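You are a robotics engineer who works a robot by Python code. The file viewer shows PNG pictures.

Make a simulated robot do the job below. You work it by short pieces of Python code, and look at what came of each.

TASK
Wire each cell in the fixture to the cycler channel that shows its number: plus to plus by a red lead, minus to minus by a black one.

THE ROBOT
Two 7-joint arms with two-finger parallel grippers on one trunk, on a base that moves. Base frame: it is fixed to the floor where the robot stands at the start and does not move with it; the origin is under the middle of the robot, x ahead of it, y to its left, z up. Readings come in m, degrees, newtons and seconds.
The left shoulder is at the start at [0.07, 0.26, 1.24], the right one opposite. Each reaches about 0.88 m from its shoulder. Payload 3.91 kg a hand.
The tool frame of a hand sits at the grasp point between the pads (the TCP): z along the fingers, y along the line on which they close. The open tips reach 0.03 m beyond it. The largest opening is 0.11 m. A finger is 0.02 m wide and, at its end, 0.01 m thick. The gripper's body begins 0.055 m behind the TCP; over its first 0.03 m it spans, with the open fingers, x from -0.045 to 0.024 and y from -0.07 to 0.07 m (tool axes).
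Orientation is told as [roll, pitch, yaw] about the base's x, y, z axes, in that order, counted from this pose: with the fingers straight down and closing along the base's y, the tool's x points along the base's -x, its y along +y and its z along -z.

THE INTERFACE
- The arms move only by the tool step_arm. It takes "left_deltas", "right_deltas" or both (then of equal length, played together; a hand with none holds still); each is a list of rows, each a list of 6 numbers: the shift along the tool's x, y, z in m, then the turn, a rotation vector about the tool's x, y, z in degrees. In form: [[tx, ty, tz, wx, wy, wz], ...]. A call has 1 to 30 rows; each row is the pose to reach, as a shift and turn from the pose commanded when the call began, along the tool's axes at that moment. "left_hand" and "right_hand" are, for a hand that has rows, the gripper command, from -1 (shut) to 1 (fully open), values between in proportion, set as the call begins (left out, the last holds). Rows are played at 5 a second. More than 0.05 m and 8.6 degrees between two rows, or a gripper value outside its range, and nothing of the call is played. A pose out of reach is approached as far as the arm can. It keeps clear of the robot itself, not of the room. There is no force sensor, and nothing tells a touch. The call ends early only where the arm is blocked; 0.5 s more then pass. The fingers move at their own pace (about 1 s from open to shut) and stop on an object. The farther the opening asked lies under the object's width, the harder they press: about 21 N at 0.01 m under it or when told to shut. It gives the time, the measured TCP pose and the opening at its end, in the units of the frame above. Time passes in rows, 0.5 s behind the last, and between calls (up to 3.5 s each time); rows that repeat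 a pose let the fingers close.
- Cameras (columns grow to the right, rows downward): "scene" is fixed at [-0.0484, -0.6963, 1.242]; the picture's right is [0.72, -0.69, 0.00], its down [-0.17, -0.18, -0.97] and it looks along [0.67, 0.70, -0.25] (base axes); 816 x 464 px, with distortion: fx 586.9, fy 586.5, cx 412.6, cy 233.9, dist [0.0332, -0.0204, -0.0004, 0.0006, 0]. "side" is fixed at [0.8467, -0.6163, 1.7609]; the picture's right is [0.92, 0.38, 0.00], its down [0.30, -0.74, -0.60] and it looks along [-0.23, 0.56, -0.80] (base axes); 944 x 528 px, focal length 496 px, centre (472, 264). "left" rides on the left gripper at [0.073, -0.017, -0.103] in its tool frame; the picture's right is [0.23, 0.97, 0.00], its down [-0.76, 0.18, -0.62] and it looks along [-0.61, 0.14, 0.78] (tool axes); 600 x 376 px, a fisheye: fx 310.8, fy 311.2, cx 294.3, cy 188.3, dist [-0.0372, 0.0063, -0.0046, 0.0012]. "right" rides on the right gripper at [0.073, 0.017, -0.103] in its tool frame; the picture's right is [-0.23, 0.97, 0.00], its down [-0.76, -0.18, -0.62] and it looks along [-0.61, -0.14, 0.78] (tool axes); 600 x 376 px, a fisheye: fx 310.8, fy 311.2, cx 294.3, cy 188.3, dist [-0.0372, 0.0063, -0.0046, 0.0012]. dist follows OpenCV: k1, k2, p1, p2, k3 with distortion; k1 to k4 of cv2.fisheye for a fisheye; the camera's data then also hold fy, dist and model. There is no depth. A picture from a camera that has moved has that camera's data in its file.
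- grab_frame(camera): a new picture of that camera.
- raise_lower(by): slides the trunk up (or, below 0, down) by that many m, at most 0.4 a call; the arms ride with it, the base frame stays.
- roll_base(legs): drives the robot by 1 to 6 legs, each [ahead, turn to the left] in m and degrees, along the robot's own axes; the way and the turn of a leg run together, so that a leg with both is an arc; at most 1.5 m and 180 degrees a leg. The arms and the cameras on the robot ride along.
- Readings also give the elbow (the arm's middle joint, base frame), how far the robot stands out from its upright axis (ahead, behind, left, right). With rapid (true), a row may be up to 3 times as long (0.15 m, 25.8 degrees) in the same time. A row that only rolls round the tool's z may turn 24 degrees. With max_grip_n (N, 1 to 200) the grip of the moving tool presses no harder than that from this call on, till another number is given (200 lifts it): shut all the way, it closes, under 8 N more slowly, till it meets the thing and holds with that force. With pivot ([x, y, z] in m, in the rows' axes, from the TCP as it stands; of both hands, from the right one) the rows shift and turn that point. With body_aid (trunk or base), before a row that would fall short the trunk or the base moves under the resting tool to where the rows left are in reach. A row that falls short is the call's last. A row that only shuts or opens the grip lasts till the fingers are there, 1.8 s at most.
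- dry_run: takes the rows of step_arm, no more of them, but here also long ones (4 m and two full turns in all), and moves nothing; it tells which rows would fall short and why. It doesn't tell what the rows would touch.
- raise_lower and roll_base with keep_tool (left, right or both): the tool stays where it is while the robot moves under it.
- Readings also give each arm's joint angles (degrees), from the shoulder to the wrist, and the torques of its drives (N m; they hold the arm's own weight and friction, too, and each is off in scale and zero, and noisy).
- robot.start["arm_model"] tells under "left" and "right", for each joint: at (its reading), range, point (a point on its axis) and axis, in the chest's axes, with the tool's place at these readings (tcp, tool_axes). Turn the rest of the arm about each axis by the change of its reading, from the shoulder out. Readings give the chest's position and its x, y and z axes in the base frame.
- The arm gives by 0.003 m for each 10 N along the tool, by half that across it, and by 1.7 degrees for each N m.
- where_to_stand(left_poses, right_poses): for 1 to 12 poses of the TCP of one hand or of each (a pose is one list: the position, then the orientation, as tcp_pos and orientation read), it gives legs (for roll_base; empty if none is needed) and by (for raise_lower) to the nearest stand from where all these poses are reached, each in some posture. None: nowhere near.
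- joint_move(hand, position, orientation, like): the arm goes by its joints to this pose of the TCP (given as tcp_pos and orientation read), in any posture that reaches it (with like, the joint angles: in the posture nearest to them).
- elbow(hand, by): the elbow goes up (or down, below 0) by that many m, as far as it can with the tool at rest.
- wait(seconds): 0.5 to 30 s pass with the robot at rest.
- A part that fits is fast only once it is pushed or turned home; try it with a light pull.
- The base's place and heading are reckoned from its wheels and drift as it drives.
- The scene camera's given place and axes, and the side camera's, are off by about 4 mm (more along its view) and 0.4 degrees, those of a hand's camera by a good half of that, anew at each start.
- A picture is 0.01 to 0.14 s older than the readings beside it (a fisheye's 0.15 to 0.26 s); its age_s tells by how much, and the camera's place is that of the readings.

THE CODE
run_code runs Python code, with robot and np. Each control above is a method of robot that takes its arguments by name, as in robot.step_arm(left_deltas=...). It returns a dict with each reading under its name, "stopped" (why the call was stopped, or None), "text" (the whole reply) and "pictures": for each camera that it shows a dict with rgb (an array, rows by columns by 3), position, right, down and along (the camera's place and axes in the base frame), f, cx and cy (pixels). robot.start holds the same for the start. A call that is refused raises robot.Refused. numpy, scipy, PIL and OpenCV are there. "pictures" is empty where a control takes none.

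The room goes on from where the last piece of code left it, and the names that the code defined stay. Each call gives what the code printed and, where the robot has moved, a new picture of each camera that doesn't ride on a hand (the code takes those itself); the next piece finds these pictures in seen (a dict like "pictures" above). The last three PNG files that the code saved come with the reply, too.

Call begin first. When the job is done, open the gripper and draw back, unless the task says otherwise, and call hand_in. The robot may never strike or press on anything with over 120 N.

Request:
begin()

```text
The code runs in /workdir/runs/start0.
t: 0.0
left_tcp_pos: [0.5932, 0.2817, 1.219]
left_orientation: [0.0, 0.0, 0.0]
left_finger_gap: 0.1098
left_joint angles: [130.8, 19.7, -127.7, 71.7, -83.6, 42.4, 131.5]
left_joint torques: [21.47, -2.45, 3.64, -6.55, 0.23, -0.06, -0.14]
left_elbow: [0.3595, 0.3618, 1.4649]
right_tcp_pos: [0.3753, -0.0953, 1.2573]
right_orientation: [0.0, 0.0, 0.0]
right_finger_gap: 0.1103
right_joint angles: [133.9, 16.9, -86.8, 116.4, -83.6, 44.6, -166.7]
right_joint torques: [20.28, 1.22, 2.51, -6.72, -0.26, 0.13, -0.12]
right_elbow: [0.3384, -0.3391, 1.4982]
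trunk travel left (down, up): [-0.75, 0.19]
robot x, y, heading: [0.0, 0.0014, -0.0]
stands out: [0.647, 0.284, 0.449, 0.4]
chest position: [0.0008, 0.0002, 1.2397]
chest axes: [[1.0, 0.0, -0.0002], [0.0, 1.0, -0.0001], [0.0002, 0.0001, 1.0]]
at 0 s; pictures: scene, side
```

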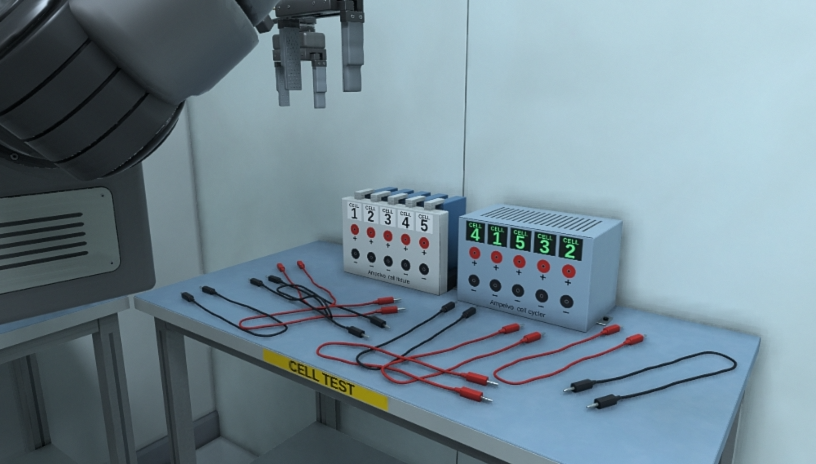

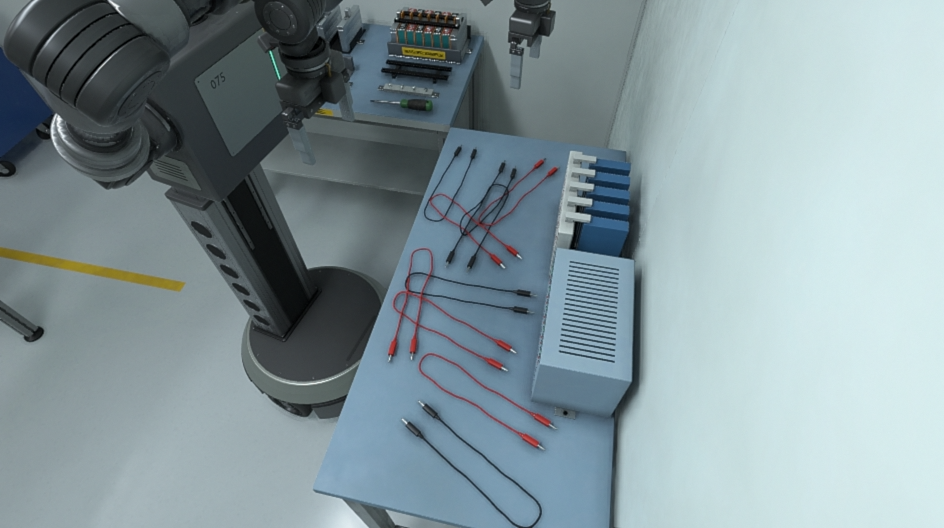

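```python
import numpy as np, cv2, json
from PIL import Image
print(robot.start.keys())
print(robot.start['text'])
print(robot.start['arm_model'])
P=robot.start['pictures']
for k,v in P.items():
    print(k,{a:b for a,b in v.items() if a!='rgb'})
def save(name,rgb,s=1,box=None):
    im=rgb
    if box: im=im[box[1]:box[3],box[0]:box[2]]
    if s!=1: im=cv2.resize(im,None,fx=s,fy=s,interpolation=cv2.INTER_CUBIC)
    Image.fromarray(im).save(name)
save('a.png',P['scene']['rgb'],2.5,(160,160,780,440))
l=robot.grab_frame(camera='left'); r=robot.grab_frame(camera='right')
print(l['text'])
print({a:b for a,b in l['pictures']['left'].items() if a!='rgb'})
save('l.png',l['pictures']['left']['rgb'],2)
save('r.png',r['pictures']['right']['rgb'],2)
```

```text
dict_keys(['stopped', 'text', 't', 'left_tcp_pos', 'left_orientation', 'left_finger_gap', 'left_joint angles', 'left_joint torques', 'left_elbow', 'right_tcp_pos', 'right_orientation', 'right_finger_gap', 'right_joint angles', 'right_joint torques', 'right_elbow', 'trunk travel left (down, up)', 'robot x, y, heading', 'stands out', 'chest position', 'chest axes', 'pictures', 'arm_model'])
t: 0.0
left_tcp_pos: [0.5932, 0.2817, 1.219]
left_orientation: [0.0, 0.0, 0.0]
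left_finger_gap: 0.1098
left_joint angles: [130.8, 19.7, -127.7, 71.7, -83.6, 42.4, 131.5]
left_joint torques: [21.47, -2.45, 3.64, -6.55, 0.23, -0.06, -0.14]
left_elbow: [0.3595, 0.3618, 1.4649]
right_tcp_pos: [0.3753, -0.0953, 1.2573]
right_orientation: [0.0, 0.0, 0.0]
right_finger_gap: 0.1103
right_joint angles: [133.9, 16.9, -86.8, 116.4, -83.6, 44.6, -166.7]
right_joint torques: [20.28, 1.22, 2.51, -6.72, -0.26, 0.13, -0.12]
right_elbow: [0.3384, -0.3391, 1.4982]
trunk travel left (down, up): [-0.75, 0.19]
robot x, y, heading: [0.0, 0.0014, -0.0]
stands out: [0.647, 0.284, 0.449, 0.4]
chest position: [0.0008, 0.0002, 1.2397]
chest axes: [[1.0, 0.0, -0.0002], [0.0, 1.0, -0.0001], [0.0002, 0.0001, 1.0]]
{'left': {'at': [130.76, 19.68, -127.68, 71.74, -83.65, 42.41, 131.46], 'range': [[-66.0, 170.0], [-23.0, 147.0], [-147.0, 147.0], [2.0, 144.0], [-84.0, 84.0], [-115.0, 115.0], [-172.0, 172.0]], 'point': [[0.0698, 0.1877, 0.0001], [0.0698, 0.2601, 0.0001], [0.1507, 0.2983, 0.0699], [0.3582, 0.3644, 0.2238], [0.5577, 0.2418, 0.2258], [0.5923, 0.281, 0.1686], [0.5923, 0.281, 0.1136]], 'axis': [[0.0, -1.0, -0.0001], [-0.6531, 0.0, 0.7573], [-0.7131, -0.3367, -0.6149], [0.361, 0.5755, -0.7338], [-0.4888, -0.5533, -0.6745], [-0.7494, 0.6621, -0.0001], [-0.0002, 0.0, 1.0]], 'slides': [False, False, False, False, False, False, False], 'tcp': [0.5924, 0.281, -0.0214], 'tool_axes': [[-1.0, 0.0001, -0.0002], [0.0001, 1.0, 0.0], [0.0002, 0.0, -1.0]]}, 'right': {'at': [133.93, 16.91, -86.76, 116.39, -83.65, 44.61, -166.67], 'range': [[-66.0, 170.0], [-23.0, 147.0], [-147.0, 147.0], [2.0, 144.0], [-84.0, 84.0], [-115.0, 115.0], [-172.0, 172.0]], 'point': [[0.0698, -0.1879, 0.0001], [0.0698, -0.2602, 0.0001], [0.148, -0.2932, 0.0754], [0.3357, -0.3407, 0.2588], [0.3215, -0.107, 0.2625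], [0.3744, -0.0944, 0.2073], [0.3744, -0.0944, 0.1523]], 'axis': [[0.0, -1.0, -0.0001], [0.6939, 0.0, -0.7201], [0.6889, -0.291, 0.6639], [-0.7046, -0.0542, 0.7075], [0.6926, 0.1639, 0.7024], [-0.231, 0.9729, 0.0008], [0.0, 0.0008, -1.0]], 'slides': [False, False, False, False, False, False, False], 'tcp': [0.3745, -0.0943, 0.0173], 'tool_axes': [[-1.0, -0.0004, 0.0], [-0.0004, 1.0, 0.0008], [0.0, 0.0008, -1.0]]}}
scene {'position': array([-0.0484, -0.6963,  1.242 ]), 'right': array([ 0.7205, -0.6935,  0.    ]), 'down': array([-0.1741, -0.1808, -0.968 ]), 'along': array([ 0.6713,  0.6974, -0.251 ]), 'f': 586.9, 'cx': 412.6, 'cy': 233.9, 'fy': 586.5, 'dist': array([ 0.0332, -0.0204, -0.0004,  0.0006,  0.    ]), 'model': 'radial', 'age_s': 0.055}
right {'position': array([ 0.3017, -0.078 ,  1.3601]), 'right': array([2.250e-01, 9.743e-01, 9.000e-04]), 'down': array([ 0.7619, -0.1765,  0.6232]), 'along': array([ 0.6074, -0.1396, -0.782 ]), 'f': 310.8, 'cx': 294.3, 'cy': 188.3, 'fy': 311.2, 'dist': array([-0.0372,  0.0063, -0.0046,  0.0012]), 'model': 'fisheye', 'age_s': 0.185}
left {'position': array([0.5205, 0.2637, 1.3213]), 'right': array([-2.252e-01,  9.743e-01,  1.000e-04]), 'down': array([0.7625, 0.1762, 0.6224]), 'along': array([ 0.6065,  0.1403, -0.7827]), 'f': 310.8, 'cx': 294.3, 'cy': 188.3, 'fy': 311.2, 'dist': array([-0.0372,  0.0063, -0.0046,  0.0012]), 'model': 'fisheye', 'age_s': 0.214}
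side {'position': array([ 0.8467, -0.6163,  1.7609]), 'right': array([0.9244, 0.3815, 0.    ]), 'down': array([ 0.3045, -0.7378, -0.6025]), 'along': array([-0.2299,  0.5569, -0.7981]), 'f': 496.2, 'cx': 472.0, 'cy': 264.0, 'age_s': 0.049}
taken
{'position': array([0.5205, 0.2637, 1.3213]), 'right': array([-2.252e-01,  9.743e-01,  1.000e-04]), 'down': array([0.7625, 0.1762, 0.6224]), 'along': array([ 0.6065,  0.1403, -0.7827]), 'f': 310.8, 'cx': 294.3, 'cy': 188.3, 'fy': 311.2, 'dist': array([-0.0372,  0.0063, -0.0046,  0.0012]), 'model': 'fisheye', 'age_s': 0.214}
at 0 s; pictures: a.png, l.png, r.png
```

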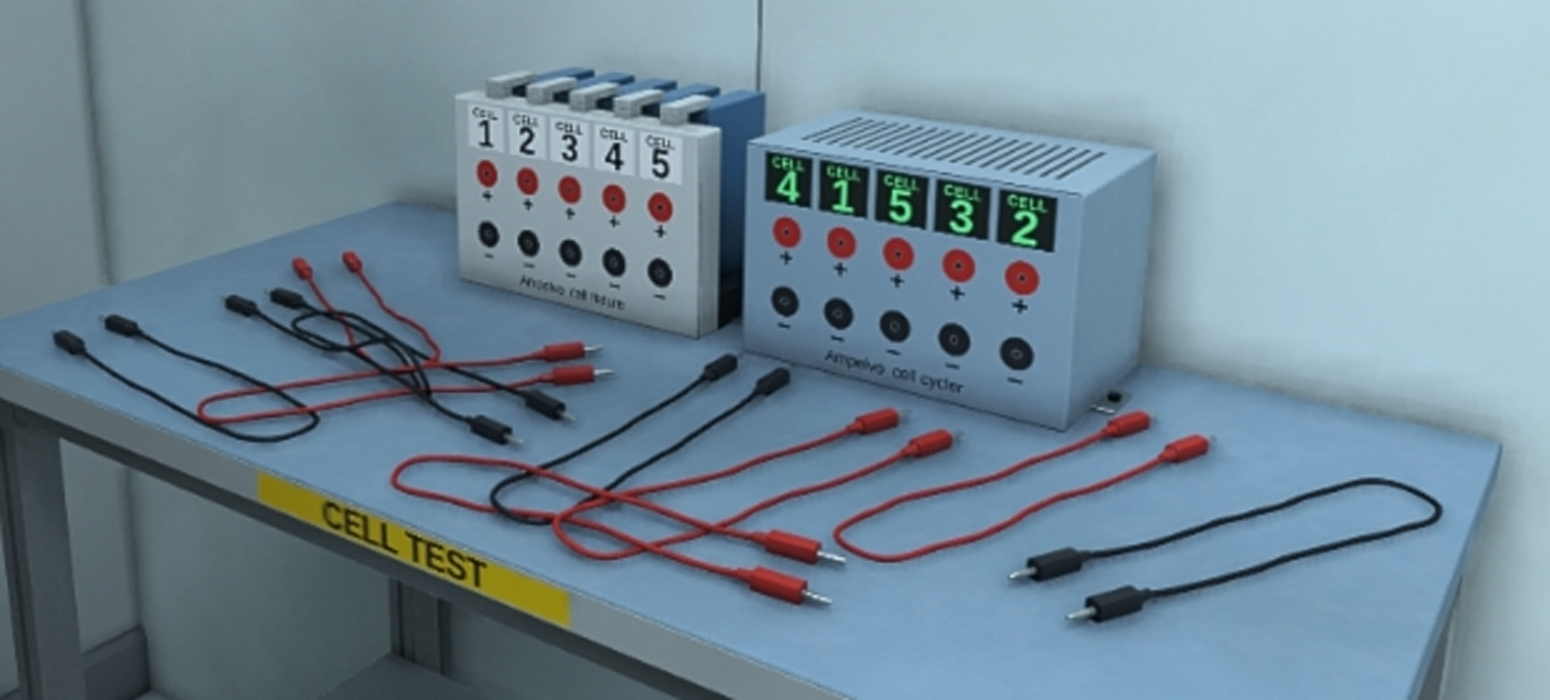

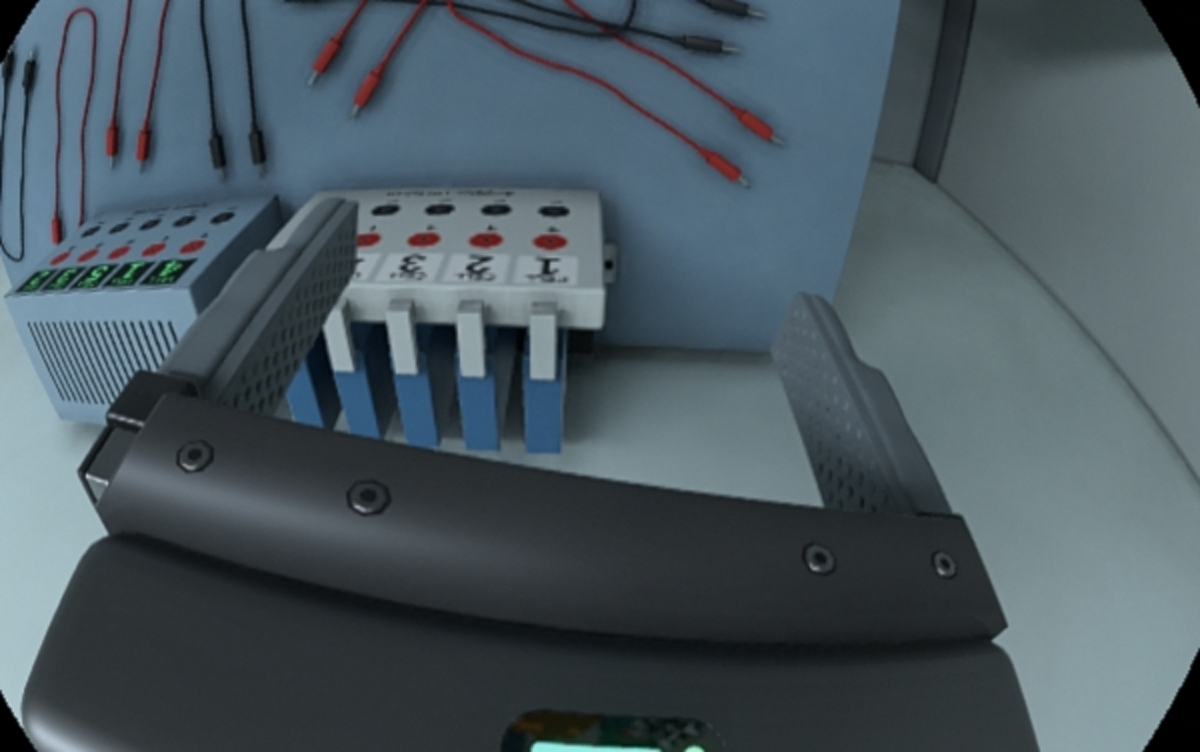

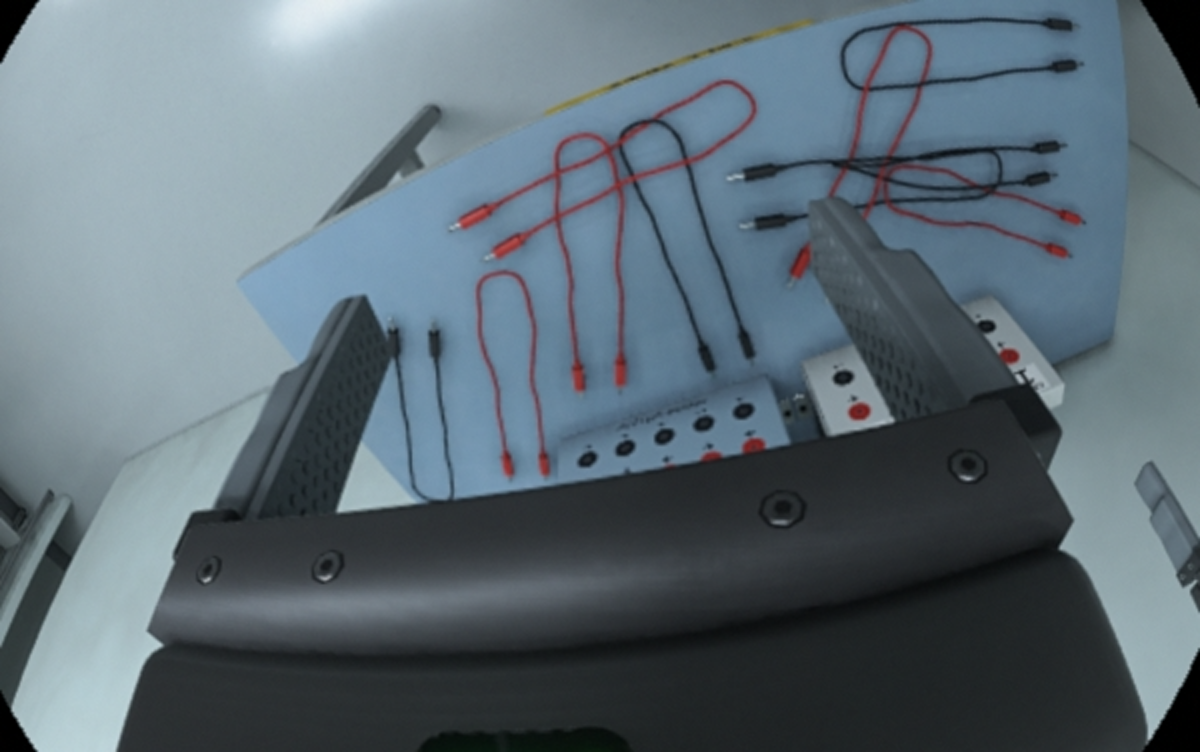

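```python
lib = r'''
import numpy as np, cv2, json, pickle
from PIL import Image
from scipy.spatial.transform import Rotation as Rot
def save(name,rgb,s=1,box=None,grid=None):
    im=rgb
    x0=y0=0
    if box:
        box=[int(b) for b in box]
        box=[max(0,box[0]),max(0,box[1]),min(rgb.shape[1],box[2]),min(rgb.shape[0],box[3])]
        im=im[box[1]:box[3],box[0]:box[2]]; x0,y0=box[0],box[1]
    if s!=1: im=cv2.resize(im,None,fx=s,fy=s,interpolation=cv2.INTER_CUBIC)
    im=np.ascontiguousarray(im).copy()
    if grid:
        H,W=im.shape[:2]
        for u in range((x0//grid+1)*grid,int(x0+W/s),grid):
            X=int(round((u-x0+0.5)*s-0.5)); cv2.line(im,(X,0),(X,8),(255,255,0),1); cv2.putText(im,str(u),(X+2,20),0,0.4,(255,255,0),1)
        for v in range((y0//grid+1)*grid,int(y0+H/s),grid):
            Y=int(round((v-y0+0.5)*s-0.5)); cv2.line(im,(0,Y),(8,Y),(255,255,0),1); cv2.putText(im,str(v),(10,Y+4),0,0.4,(255,255,0),1)
    Image.fromarray(im).save(name)
def camR(c): 
    M=np.array([c['right'],c['down'],c['along']]).T
    u,_,vt=np.linalg.svd(M); return u@vt
def camK(c): return np.array([[c['f'],0,c['cx']],[0,c.get('fy',c['f']),c['cy']],[0,0,1.]])
def proj(c,P):
    P=np.atleast_2d(np.array(P,float)); Q=(P-c['position'])@camR(c)
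    m=c.get('model')
    if m=='fisheye':
        r=np.hypot(Q[:,0],Q[:,1]); th=np.arctan2(r,Q[:,2]); k=c['dist']
        td=th*(1+k[0]*th**2+k[1]*th**4+k[2]*th**6+k[3]*th**8)
        s=td/np.maximum(r,1e-12)
        return np.c_[c['f']*s*Q[:,0]+c['cx'],c['fy']*s*Q[:,1]+c['cy']]
    d=c['dist'] if m=='radial' else np.zeros(5)
    return cv2.projectPoints(Q,np.zeros(3),np.zeros(3),camK(c),np.array(d,float))[0].reshape(-1,2)
def ray(c,uv):
    uv=np.atleast_2d(np.array(uv,float)); m=c.get('model')
    if m=='fisheye':
        x=(uv[:,0]-c['cx'])/c['f']; y=(uv[:,1]-c['cy'])/c['fy']; td=np.hypot(x,y); th=td.copy(); k=c['dist']
        for _ in range(12):
            th=td/(1+k[0]*th**2+k[1]*th**4+k[2]*th**6+k[3]*th**8)
        s=np.sin(th)/np.maximum(td,1e-12); D=np.c_[x*s,y*s,np.cos(th)]
    else:
        d=c['dist'] if m=='radial' else np.zeros(5)
        n=cv2.undistortPoints(uv.reshape(-1,1,2),camK(c),np.array(d,float)).reshape(-1,2)
        D=np.c_[n,np.ones(len(n))]; D/=np.linalg.norm(D,axis=1)[:,None]
    return D@camR(c).T
def onplane(c,uv,p0,n):
    D=ray(c,uv); n=np.array(n,float); t=((np.array(p0)-c['position'])@n)/(D@n)
    return c['position']+D*t[:,None]
def onz(c,uv,z): return onplane(c,uv,[0,0,z],[0,0,1])
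def tri(obs):
    A=np.zeros((3,3)); b=np.zeros(3)
    for c,uv in obs:
        d=ray(c,uv)[0]; M=np.eye(3)-np.outer(d,d); A+=M; b+=M@c['position']
    p=np.linalg.solve(A,b)
    return p,[np.round(proj(c,p)[0]-np.array(uv),1).tolist() for c,uv in obs]
def sample(c,P3):
    sh=P3.shape[:2]; uv=proj(c,P3.reshape(-1,3)).reshape(sh[0],sh[1],2).astype(np.float32)
    return cv2.remap(c['rgb'],uv[...,0],uv[...,1],cv2.INTER_CUBIC)
def topview(c,z,xr,yr,res=0.001,grid=0.05):
    # up = +x , left = +y
    xs=np.arange(xr[1],xr[0],-res); ys=np.arange(yr[1],yr[0],-res)
    X,Y=np.meshgrid(xs,ys,indexing='ij'); im=sample(c,np.dstack([X,Y,np.full_like(X,z)])).copy()
    if grid:
        for x in np.arange(np.ceil(xr[0]/grid)*grid,xr[1],grid):
            v=int(round((xr[1]-x)/res)); cv2.line(im,(0,v),(10,v),(255,255,0),1); cv2.putText(im,'%.2f'%x,(12,v+4),0,0.4,(255,255,0),1)
            for y in np.arange(np.ceil(yr[0]/grid)*grid,yr[1],grid):
                u=int(round((yr[1]-y)/res)); cv2.circle(im,(u,v),1,(255,255,0),-1)
        for y in np.arange(np.ceil(yr[0]/grid)*grid,yr[1],grid):
            u=int(round((yr[1]-y)/res)); cv2.line(im,(u,0),(u,10),(255,255,0),1); cv2.putText(im,'%.2f'%y,(u-14,22),0,0.4,(255,255,0),1)
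    return im
R0=np.diag([-1.,1,-1])
def rpy2R(o): return Rot.from_euler('xyz',o,degrees=True).as_matrix()@R0
def R2rpy(R): return Rot.from_matrix(R@R0.T).as_euler('xyz',degrees=True)
'''
open('lib.py','w').write(lib); exec(lib)
np.set_printoptions(precision=4,suppress=True,linewidth=160)
S0=P['scene']; D0=P['side']; L0=l['pictures']['left']; Rr0=r['pictures']['right']
# plug triangulation
def sc(u,v): return (160+(u+.5)/2.5-.5,160+(v+.5)/2.5-.5)
print(tri([(S0,sc(1056,564)),(D0,(429,410)),(Rr0,(217,171))]))
print(tri([(S0,sc(792,546)),(D0,(414,345)),(Rr0,(254,122.5))]))
print(tri([(S0,sc(68,342)),(D0,(458,151)),(Rr0,(530,11.5))]))
print(tri([(S0,sc(487,174)),(L0,(274.5,120.5))]))
print(tri([(S0,sc(488,233)),(L0,(277,105))]))
print(tri([(S0,sc(660,207)),(Rr0,(429.5,205.5))]))
print(tri([(S0,sc(660,272)),(Rr0,(421.5,188.5))]))
print(tri([(S0,sc(785,301)),(Rr0,(371.5,205)),(L0,(111.5,108.5))]))
print(tri([(S0,sc(787,232)),(Rr0,(376.5,222.5)),(L0,(96.5,123))]))
print(tri([(S0,sc(1017,353)),(Rr0,(293,229))]))
save('a.png',D0['rgb'],3,(300,120,660,528),grid=20)
```

```text
(array([ 0.6348, -0.3242,  0.8293]), [[-1.4, 1.5], [-0.9, 0.2], [0.3, 1.7]])
(array([ 0.5447, -0.2105,  0.8297]), [[-0.6, 1.3], [-1.4, 0.1], [1.1, 1.8]])
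(array([0.3843, 0.3906, 0.831 ]), [[-0.5, 1.8], [-1.2, -0.9], [0.6, 2.5]])
(array([0.7132, 0.2787, 0.9324]), [[-0.9, 0.4], [-1.0, 1.1]])
(array([0.7125, 0.2792, 0.8791]), [[-1.0, 0.4], [-1.0, 1.2]])
(array([0.7419, 0.0974, 0.9321]), [[-1.5, 0.9], [-0.6, 1.6]])
(array([0.7415, 0.097 , 0.8783]), [[-1.6, 0.9], [-0.6, 1.6]])
(array([ 0.7666, -0.0129,  0.8731]), [[-1.5, 2.0], [0.5, 1.5], [-1.2, 0.4]])
(array([ 0.7668, -0.0128,  0.9274]), [[-1.6, 2.2], [0.4, 1.8], [-1.1, 0.3]])
(array([ 0.7952, -0.1957,  0.8757]), [[-1.6, 1.4], [-0.5, 1.5]])
at 0 s; pictures: a.png
```

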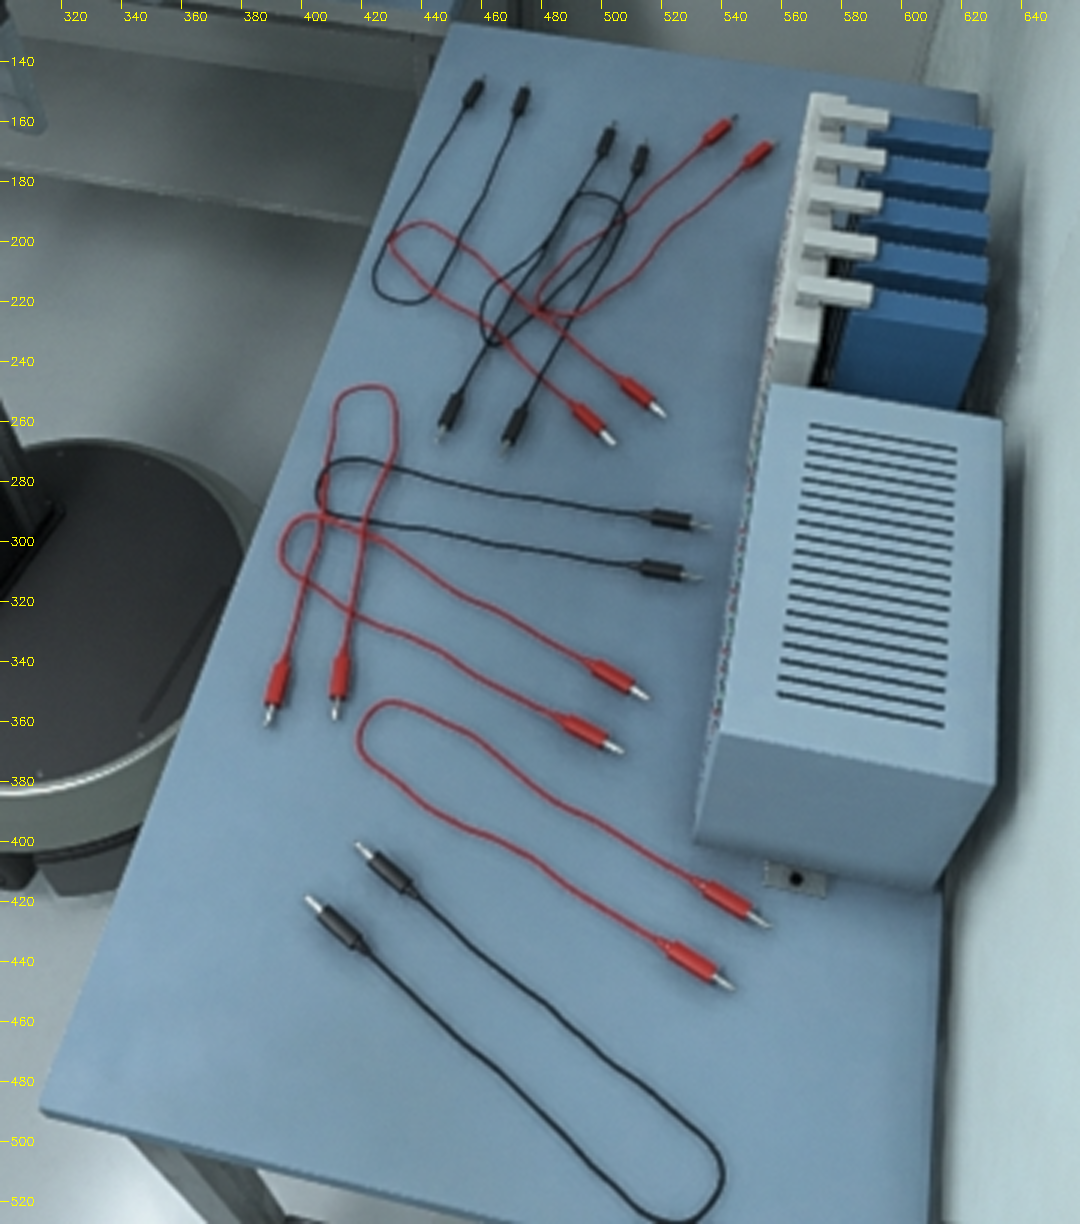

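```python
Image.fromarray(topview(D0,0.826,(0.3,0.95),(-0.6,0.55),0.0008)).save('a.png')
Image.fromarray(topview(Rr0,0.826,(0.3,0.95),(-0.6,0.55),0.0008)).save('b.png')
import time
```

```text
at 0 s; pictures: a.png, b.png
```

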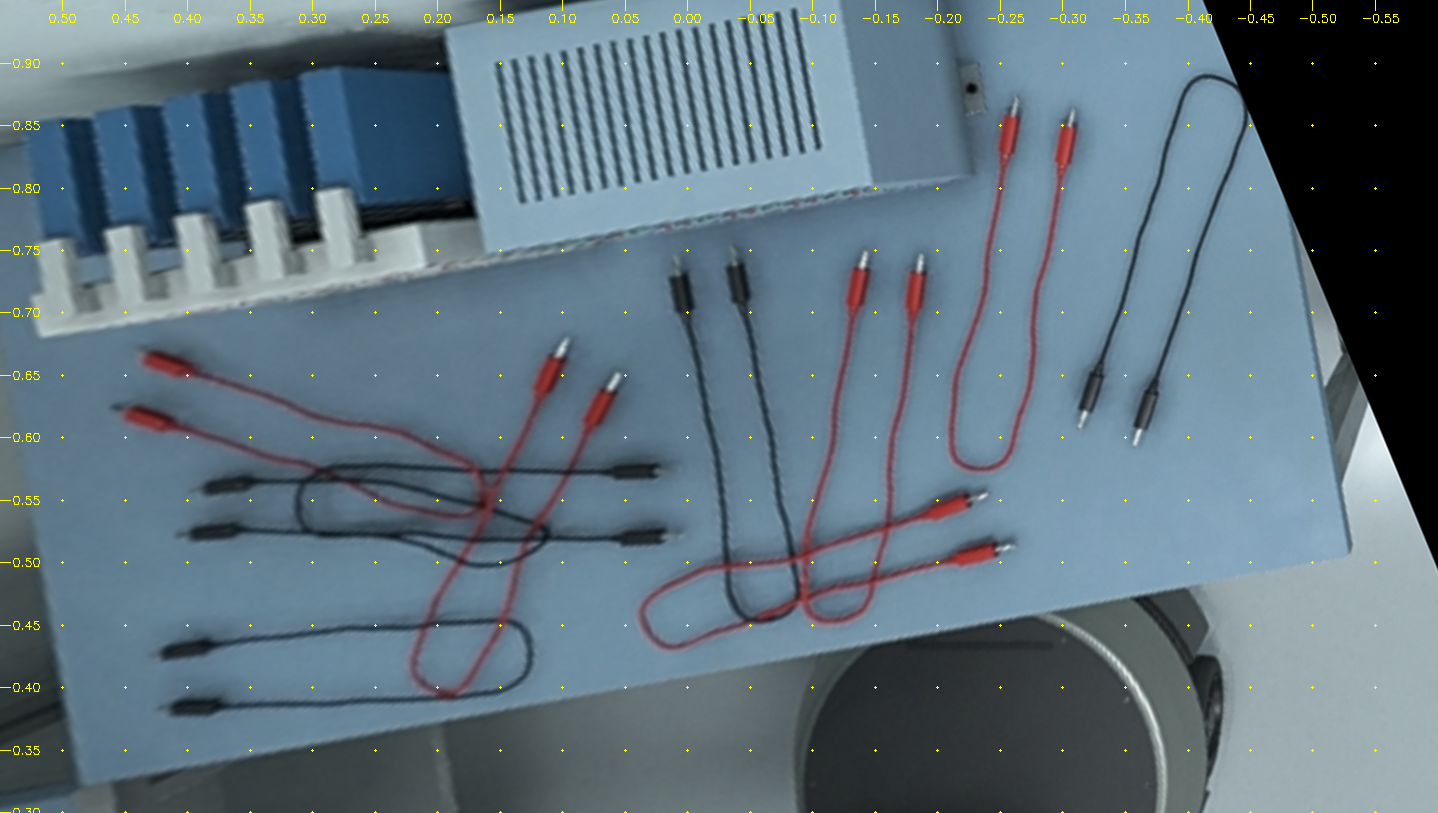

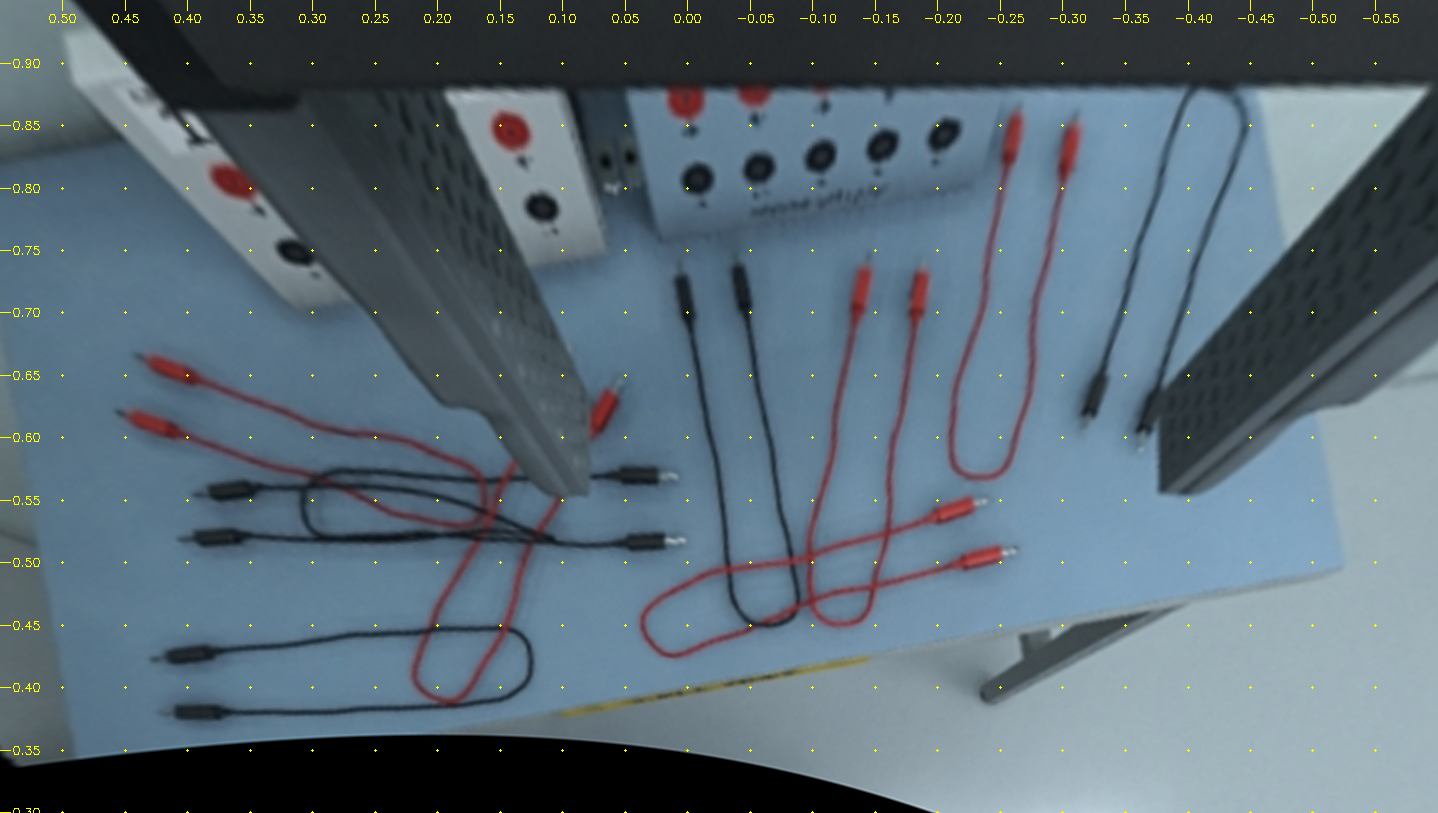

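```python
lib2 = r'''
from scipy.spatial.transform import Slerp
from scipy.optimize import least_squares
def upd(r):
    global ST
    for k,v in r.items():
        if k not in('pictures','text','arm_model'): ST[k]=v
    if r.get('stopped'): print('STOPPED:',r['stopped'])
    return r
def pose(h): return np.array(ST[h+'_tcp_pos'],float),rpy2R(ST[h+'_orientation'])
def Rz(a): return Rot.from_euler('z',a,degrees=True).as_matrix()
def Ry(a): return Rot.from_euler('y',a,degrees=True).as_matrix()
def Rx(a): return Rot.from_euler('x',a,degrees=True).as_matrix()
def toolR(yaw,tilt=0,roll=0): return Rz(yaw)@Rx(roll)@Ry(-tilt)@R0   # tilt>0: fingers point towards heading yaw
def path_rows(p0,Ra,wps,step=0.03,astep=7.0):
    rows=[]; pp,Rp=p0,Ra
    for p,R in wps:
        p=np.array(p,float); rv=Rot.from_matrix(Rp.T@R).as_rotvec()
        n=int(max(1,np.ceil(np.linalg.norm(p-pp)/step-1e-6),np.ceil(np.degrees(np.linalg.norm(rv))/astep-1e-6)))
        for i in range(1,n+1):
            rows.append((pp+(p-pp)*i/n,Rp@Rot.from_rotvec(rv*i/n).as_matrix()))
        pp,Rp=p,R
    return rows
def rel(p0,Ra,rows): return [list(map(float,np.r_[Ra.T@(p-p0),Rot.from_matrix(Ra.T@R).as_rotvec(degrees=True)])) for p,R in rows]
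def gcmd(gap): return float(np.clip(gap/0.11*2-1,-1,1))
def follow(h,wps,gap=None,step=0.03,astep=7.0,hold=0,**kw):
    p0,Ra=pose(h); rows=path_rows(p0,Ra,wps,step,astep); rows+= [rows[-1]]*hold
    first=True
    while rows:
        ch,rows=rows[:22],rows[22:]
        a={h+'_deltas':rel(p0,Ra,ch)}
        if gap is not None and first: a[h+'_hand']=gcmd(gap)
        first=False
        r=upd(robot.step_arm(**a,**kw))
        if r.get('stopped'): print(r['text']); return r
        p0,Ra=ch[-1]
    return r
def goto(h,p,R=None,**kw):
    if R is None: R=pose(h)[1]
    return follow(h,[(p,R)],**kw)
def perr(h,p,R):
    q,Q=pose(h); return np.round((q-p)*1000,2),np.round(Rot.from_matrix(Q@R.T).as_rotvec(degrees=True),2)
def grip(h,gap,n=1,**kw):
    r=upd(robot.step_arm(**{h+'_deltas':[[0]*6]*n,h+'_hand':gcmd(gap)},**kw)); return ST[h+'_finger_gap']
def dry(h,wps,step=0.05,astep=8):
    p0,Ra=pose(h); return robot.dry_run(**{h+'_deltas':rel(p0,Ra,wps)})['text']
AM=robot.start['arm_model']
def fk(h,q,allp=False):
    m=AM[h]; R=np.eye(3); t=np.zeros(3); pts=[]
    for i in range(7):
        a=np.array(m['axis'][i]); a=a/np.linalg.norm(a); p=np.array(m['point'][i])
        pts.append(R@p+t)
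        Ri=Rot.from_rotvec(a*np.radians(q[i]-m['at'][i])).as_matrix()
        t=R@(p-Ri@p)+t; R=R@Ri
    p=R@np.array(m['tcp'])+t; Rt=R@np.array(m['tool_axes']).T
    return (p,Rt,np.array(pts)) if allp else (p,Rt)
def chest(): return np.array(ST['chest position']),np.array(ST['chest axes']).T
def ik(h,p,R,q0,ch=None,margin=3):
    cp,cR=ch if ch else chest()
    pl=cR.T@(np.array(p)-cp); Rl=cR.T@R; rg=np.array(AM[h]['range']); lo,hi=rg[:,0]+margin,rg[:,1]-margin
    q0=np.clip(q0,lo+.01,hi-.01)
    def f(q):
        a,B=fk(h,q); return np.r_[(a-pl)*1000,Rot.from_matrix(B@Rl.T).as_rotvec(degrees=True)*3,(q-q0)*0.003]
    s=least_squares(f,q0,bounds=(lo,hi),max_nfev=60)
    return s.x,np.linalg.norm(s.fun[:6])
def shot(h):
    r=robot.grab_frame(camera=h); c=dict(r['pictures'][h])
    if h in('left','right'): c['tp'],c['tR']=pose(h); c['hand']=h
    return c
'''
open('lib2.py','w').write(lib2); ST={}; exec(lib2); upd(robot.start)
for h in('left','right'):
    p,R=fk(h,ST[h+'_joint angles']); print(p+chest()[0],R2rpy(R))
for h,pts in (('left',[(0.69,0.275,0.895),(0.72,0.09,0.895),(0.745,-0.02,0.895),(0.775,-0.2,0.895)]),('right',[(0.69,0.275,0.895),(0.72,0.09,0.895),(0.745,-0.02,0.895),(0.775,-0.2,0.895)])):
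    for p in pts:
        q,e=ik(h,p,toolR(9,30),np.array(ST[h+'_joint angles'])); print(h,p,np.round(q),round(e,1))
        print('   ',dry(h,[(np.array(p),toolR(9,30))]))
```

```text
[0.5935 0.2814 1.2187] [-0.0302 -0.102   0.0574]
[ 0.3753 -0.094   1.2566] [0.0413 0.0395 0.0757]
left (0.69, 0.275, 0.895) [  96.   25. -128.   80.  -43.  -16.  156.] 0.0
    every row is in reach
left (0.72, 0.09, 0.895) [  90.   -0. -120.   56.  -54.  -12.  160.] 0.0
    every row is in reach
left (0.745, -0.02, 0.895) [ 74. -20. -57.  10. -38. -48.  92.] 0.0
    left hand would fall short: row 1 (row 1: joint 2, 3 at its end (1 is at the shoulder); short by 0.02 m and 1.0 degrees; another posture of the arm reaches the last pose; with body_aid the robot looks for a place from which the rows are in reach)
left (0.775, -0.2, 0.895) [ 64. -20. -61.  31. -21. -47.  89.] 95.2
    left hand would fall short: row 1 (row 1: joint 2 at its end (1 is at the shoulder); short by 0.221 m and 12.0 degrees; no clear posture reaches the last pose from here; with body_aid the robot looks for a place from which the rows are in reach)
right (0.69, 0.275, 0.895) [  94.  -20. -138.   57.  -15.   -2. -169.] 142.6
    right hand would fall short: row 1 (row 1: the arm would meet the robot's body; short by 0.271 m and 14.0 degrees; no clear posture reaches the last pose from here; with body_aid the robot looks for a place from which the rows are in reach)
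right (0.72, 0.09, 0.895) [  98.  -20. -144.   59.  -32.   -4. -169.] 68.8
    right hand would fall short: row 1 (row 1: joint 3, 7 at its end (1 is at the shoulder); short by 0.139 m and 8.0 degrees; another posture of the arm reaches the last pose; with body_aid the robot looks for a place from which the rows are in reach)
right (0.745, -0.02, 0.895) [  98.  -13. -144.   64.  -37.   -9. -169.] 78.6
    right hand would fall short: row 1 (row 1: joint 3, 7 at its end (1 is at the shoulder); short by 0.215 m and 12.0 degrees; another posture of the arm reaches the last pose; with body_aid the robot looks for a place from which the rows are in reach)
right (0.775, -0.2, 0.895) [  99.    2. -144.   71.  -40.  -18. -169.] 115.2
    right hand would fall short: row 1 (row 1: joint 3, 7 at its end (1 is at the shoulder); short by 0.361 m and 21.0 degrees; another posture of the arm reaches the last pose; with body_aid the robot looks for a place from which the rows are in reach)
at 0 s; pictures: scene, side
```

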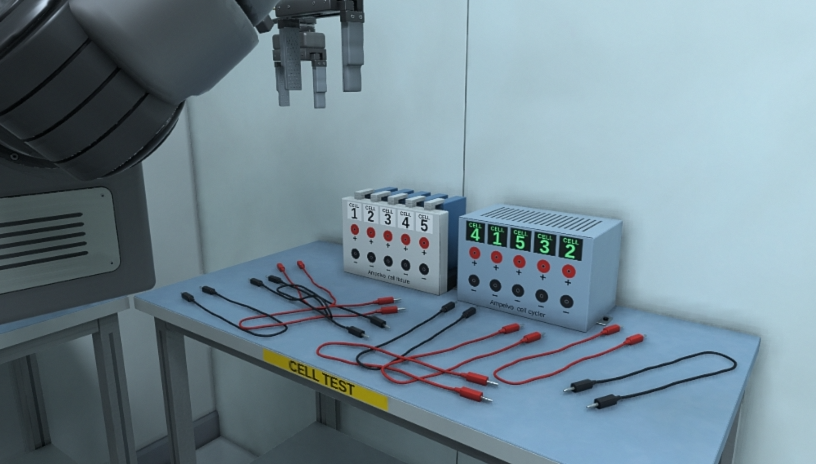

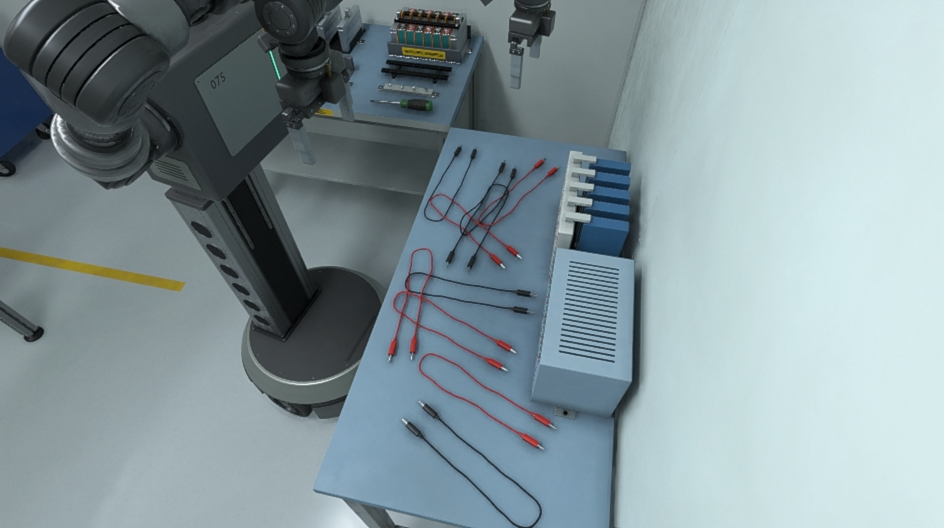

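```python
lib3 = r'''
_A={h:(np.array([np.array(a)/np.linalg.norm(a) for a in AM[h]['axis']]),np.array(AM[h]['point']),np.array(AM[h]['at']),np.array(AM[h]['tcp']),np.array(AM[h]['tool_axes']).T,np.array(AM[h]['range'])) for h in AM}
def _sk(a): return np.array([[0,-a[2],a[1]],[a[2],0,-a[0]],[-a[1],a[0],0]])
_K={h:[(_sk(a),_sk(a)@_sk(a)) for a in _A[h][0]] for h in AM}
def fkj(h,q):
    ax,pt,at,tcp,Rt,rg=_A[h]; R=np.eye(3); t=np.zeros(3); P=np.zeros((7,3)); A=np.zeros((7,3)); d=np.radians(q-at); s=np.sin(d); c=1-np.cos(d)
    for i in range(7):
        P[i]=R@pt[i]+t; A[i]=R@ax[i]
        Ri=np.eye(3)+s[i]*_K[h][i][0]+c[i]*_K[h][i][1]
        t=R@(pt[i]-Ri@pt[i])+t; R=R@Ri
    p=R@tcp+t
    return p,R@Rt,np.vstack([np.cross(A,p-P).T,A.T]),P
def ikf(h,p,R,q0,ch=None,it=60,center=0.15):
    cp,cR=ch if ch else chest()
    pl=cR.T@(np.array(p)-cp); Rl=cR.T@R; rg=_A[h][5]; lo,hi=rg[:,0],rg[:,1]; q=np.array(q0,float)
    W=np.diag([1,1,1,.25,.25,.25])
    for k in range(it):
        a,B,J,P=fkj(h,q); e=W@np.r_[pl-a,cv2.Rodrigues(Rl@B.T)[0].ravel()]; J=W@J
        n=np.linalg.norm(e)
        if n>0.1: e=e*0.1/n
        Ji=J.T@np.linalg.inv(J@J.T+1e-4*np.eye(6))
        g=np.exp(-(q-lo)/15)-np.exp(-(hi-q)/15)
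        dq=Ji@e+(np.eye(7)-Ji@J)@g*(center if k<it-8 else 0)
        q=np.clip(q+np.degrees(dq),lo,hi)
    a,B,J,P=fkj(h,q)
    err=np.linalg.norm(pl-a)*1000+np.degrees(np.linalg.norm(cv2.Rodrigues(Rl@B.T)[0]))*3
    return q,err,min((q-lo).min(),(hi-q).min()),cp+cR@P[3]
def ikall(h,p,R,ch=None,n=24,seed=0):
    rs=np.random.RandomState(seed); rg=_A[h][5]; out=[]
    for i in range(n):
        q0=rg[:,0]+(rg[:,1]-rg[:,0])*(0.1+0.8*rs.rand(7))
        q,e,m,el=ikf(h,p,R,q0,ch,it=80)
        if e<2 and not any(np.abs(q-o[0]).max()<25 for o in out): out.append((q,m,el))
    return sorted(out,key=lambda o:-o[1])
'''
open('lib3.py','w').write(lib3); exec(lib3)
t0=time.time()
for h,pts in (('left',[(0.69,0.275,0.895),(0.72,0.09,0.895),(0.745,-0.02,0.895)]),('right',[(0.72,0.09,0.895),(0.745,-0.02,0.895),(0.775,-0.2,0.895)])):
    for p in pts:
        print(h,p)
        for q,m,el in ikall(h,p,toolR(9,30)): print('    ',np.round(q),round(m),np.round(el,2))
print(time.time()-t0)
```

```text
left (0.69, 0.275, 0.895)
     [ 37.   7.  -0.  80. -44. -87.  51.] 28 [0.32 0.3  0.96]
     [ 34.   4.  -5.  84.  -1. -88.  14.] 27 [0.31 0.28 0.94]
     [ 83.  31. -99.  77. -57. -28. 141.] 27 [0.41 0.43 1.19]
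     [ 36.   2. -11.  81.  37. -87. -18.] 25 [0.32 0.27 0.95]
     [ 40.  -4.  -8.  75.  66. -82. -50.] 18 [0.34 0.23 0.97]
left (0.72, 0.09, 0.895)
     [ 55.   1. -36.  57. -51. -75.  90.] 24 [0.4  0.25 1.05]
     [ 45.  -5. -29.  66.   5. -84.  32.] 18 [0.36 0.21 0.99]
     [ 45.  -9. -29.  63.  31. -82.   8.] 14 [0.35 0.19 1.  ]
left (0.745, -0.02, 0.895)
     [ 59. -17. -35.  34.  -1. -71.  48.] 6 [0.39 0.13 1.08]
right (0.72, 0.09, 0.895)
     [ 57. -21. -33.  36.  -6. -67.  37.] 2 [ 0.38 -0.11  1.07]
right (0.745, -0.02, 0.895)
     [ 62.  -5. -41.  42. -44. -59.  71.] 18 [ 0.41 -0.21  1.08]
     [ 53.  -9. -26.  49. -19. -71.  38.] 14 [ 0.38 -0.19  1.04]
     [ 49. -15. -19.  51.  10. -72.   6.] 8 [ 0.37 -0.15  1.03]
right (0.775, -0.2, 0.895)
     [  83.   14. -105.   46.  -47.   -6.  115.] 37 [ 0.44 -0.32  1.19]
     [ 55.   7. -17.  48. -43. -63.  45.] 30 [ 0.4  -0.3   1.05]
     [ 49.  -1.  -3.  54. -17. -73.  12.] 22 [ 0.38 -0.25  1.02]
     [ 49.  -7.   3.  55.  12. -74. -20.] 16 [ 0.37 -0.21  1.02]
     [ 53. -13.  12.  51.  35. -69. -46.] 10 [ 0.38 -0.18  1.04]
     [  83.  -22.  104.   45.   49.  -10. -124.] 1 [ 0.43 -0.15  1.19]
6.764793872833252
at 0 s; pictures: none, as the robot has not moved
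```

```python
nrm=Rz(9)@np.array([1,0,0.]); 
socks={'F1':(0.7125,0.279),'F5':(0.7415,0.097),'C0':(0.7666,-0.013),'C2':(0.781,-0.104),'C4':(0.7952,-0.196)}
def best(h,p,R,ch,seeds):
    b=(-99,None)
    for s in seeds:
        q,e,m,el=ikf(h,p,R,s,ch,it=50)
        if e<2 and m>b[0]: b=(m,q)
    return b
seeds=[np.array([83,20,-100,70,-50,-20,125.]),np.array([50,5,-25,60,-40,-70,60.])]
for bx,hd,z in [(0,0,1.24),(0,0,1.12),(0.06,9,1.24),(0.06,9,1.15),(0.06,5,1.2),(0.1,9,1.24),(0.1,9,1.15),(0.1,5,1.24),(0.1,5,1.15),(0.1,0,1.24),(0.1,0,1.15),(0.1,5,1.32)]:
    ch=(np.array([bx,0,z]),Rz(hd)); o=[]
    for h,ks in (('left',['F1','F5','C0']),('right',['F5','C0','C4'])):
        for k in ks:
            p=np.array([*socks[k],0.895])-nrm*0.03
            o.append('%s %s %3d'%(h[0],k,best(h,p,toolR(9,30),ch,seeds)[0]))
    print(bx,hd,z,o)
save('a.png',D0['rgb'],2,(130,0,560,440),grid=20)
for z in (0.2,0.25,0.3): print(z,onz(D0,[(243,340),(310,385),(380,290),(330,267),(352,375)],z))
```

```text
0 0 1.24 ['l F1  27', 'l F5  22', 'l C0   9', 'r F5   4', 'r C0  18', 'r C4  34']
0 0 1.12 ['l F1  17', 'l F5  14', 'l C0   8', 'r F5   3', 'r C0  19', 'r C4  26']
0.06 9 1.24 ['l F1  22', 'l F5  15', 'l C0   2', 'r F5  16', 'r C0  21', 'r C4  30']
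0.06 9 1.15 ['l F1  16', 'l F5  10', 'l C0   0', 'r F5  11', 'r C0  15', 'r C4  24']
0.06 5 1.2 ['l F1  18', 'l F5  15', 'l C0   7', 'r F5  14', 'r C0  18', 'r C4  27']
0.1 9 1.24 ['l F1  19', 'l F5  15', 'l C0   5', 'r F5  16', 'r C0  20', 'r C4  28']
0.1 9 1.15 ['l F1   8', 'l F5   9', 'l C0   3', 'r F5   9', 'r C0   7', 'r C4  22']
0.1 5 1.24 ['l F1  17', 'l F5  18', 'l C0  10', 'r F5  13', 'r C0  18', 'r C4  29']
0.1 5 1.15 ['l F1   5', 'l F5   7', 'l C0   6', 'r F5   8', 'r C0   9', 'r C4  23']
0.1 0 1.24 ['l F1  15', 'l F5  16', 'l C0  14', 'r F5  12', 'r C0  19', 'r C4  29']
0.1 0 1.15 ['l F1   1', 'l F5   4', 'l C0  10', 'r F5  10', 'r C0  15', 'r C4  24']
0.1 5 1.32 ['l F1  32', 'l F5  24', 'l C0  11', 'r F5  19', 'r C0  27', 'r C4  38']
0.2 [[-0.2224 -0.1468  0.2   ]
 [ 0.0912 -0.1993  0.2   ]
 [ 0.1218  0.2256  0.2   ]
 [-0.1122  0.2467  0.2   ]
 [ 0.202  -0.115   0.2   ]]
0.25 [[-0.1881 -0.1618  0.25  ]
 [ 0.1154 -0.2127  0.25  ]
 [ 0.145   0.1987  0.25  ]
 [-0.0815  0.219   0.25  ]
 [ 0.2227 -0.1311  0.25  ]]
0.3 [[-0.1539 -0.1768  0.3   ]
 [ 0.1396 -0.226   0.3   ]
 [ 0.1683  0.1717  0.3   ]
 [-0.0508  0.1914  0.3   ]
 [ 0.2433 -0.1471  0.3   ]]
at 0 s; pictures: a.png
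```

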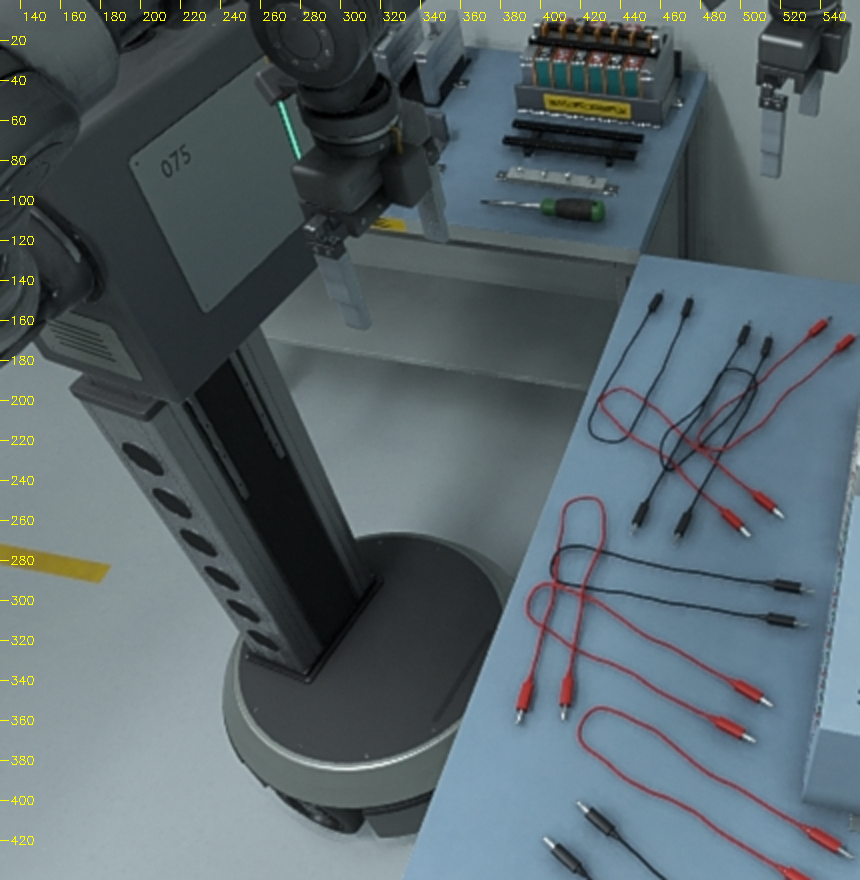

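```python
p=np.array([0.52,-0.25,1.12]); R=toolR(9,20)
for q,m,el in ikall('right',p,R): print(np.round(q),round(m),np.round(el,2))
q,e,m,el=ikf('right',p,R,np.array([90,20,-100,90,-50,-10,130.])); print(q,e,m,el)
r=upd(robot.joint_move(hand='right',position=p.tolist(),orientation=R2rpy(R).tolist(),like=q.tolist())); print(r['text'])
print(perr('right',p,R))
c=shot('right'); save('a.png',c['rgb'],2)
```

```text
[-48. 144.  54. 121. -59.   5. 163.] 3 [ 0.32 -0.46  1.44]
[ 127.8708   37.8344 -117.8688  121.0675  -65.6387    4.3894  162.2202] 1.3092278833360674e-13 9.779801078672278 [ 0.3286 -0.4704  1.4222]
t: 6.6
left_tcp_pos: [0.5935, 0.2816, 1.2188]
left_orientation: [0.0, 0.0, 0.0]
left_finger_gap: 0.1098
left_joint angles: [130.7, 19.7, -127.7, 71.7, -83.6, 42.4, 131.5]
left_joint torques: [21.46, -2.22, 3.85, -6.02, 0.1, -0.05, -0.2]
left_elbow: [0.3585, 0.3648, 1.464]
right_tcp_pos: [0.5196, -0.2491, 1.1203]
right_orientation: [-0.1, -20.0, 9.1]
right_finger_gap: 0.1103
right_joint angles: [126.0, 38.4, -115.0, 120.8, -68.0, 4.0, 161.7]
right_joint torques: [23.0, -2.57, 3.19, -4.24, -0.04, -0.14, -0.18]
right_elbow: [0.3299, -0.4737, 1.4166]
trunk travel left (down, up): [-0.75, 0.19]
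robot x, y, heading: [0.0, 0.0014, -0.0]
stands out: [0.647, 0.284, 0.448, 0.55]
chest position: [0.0009, -0.0001, 1.24]
chest axes: [[1.0, 0.0, -0.0003], [0.0, 1.0, 0.0001], [0.0003, -0.0001, 1.0]]
(array([-0.4,  0.9,  0.3]), array([-0.09, -0.01,  0.07]))
at 7 s; pictures: scene, side, a.png
```

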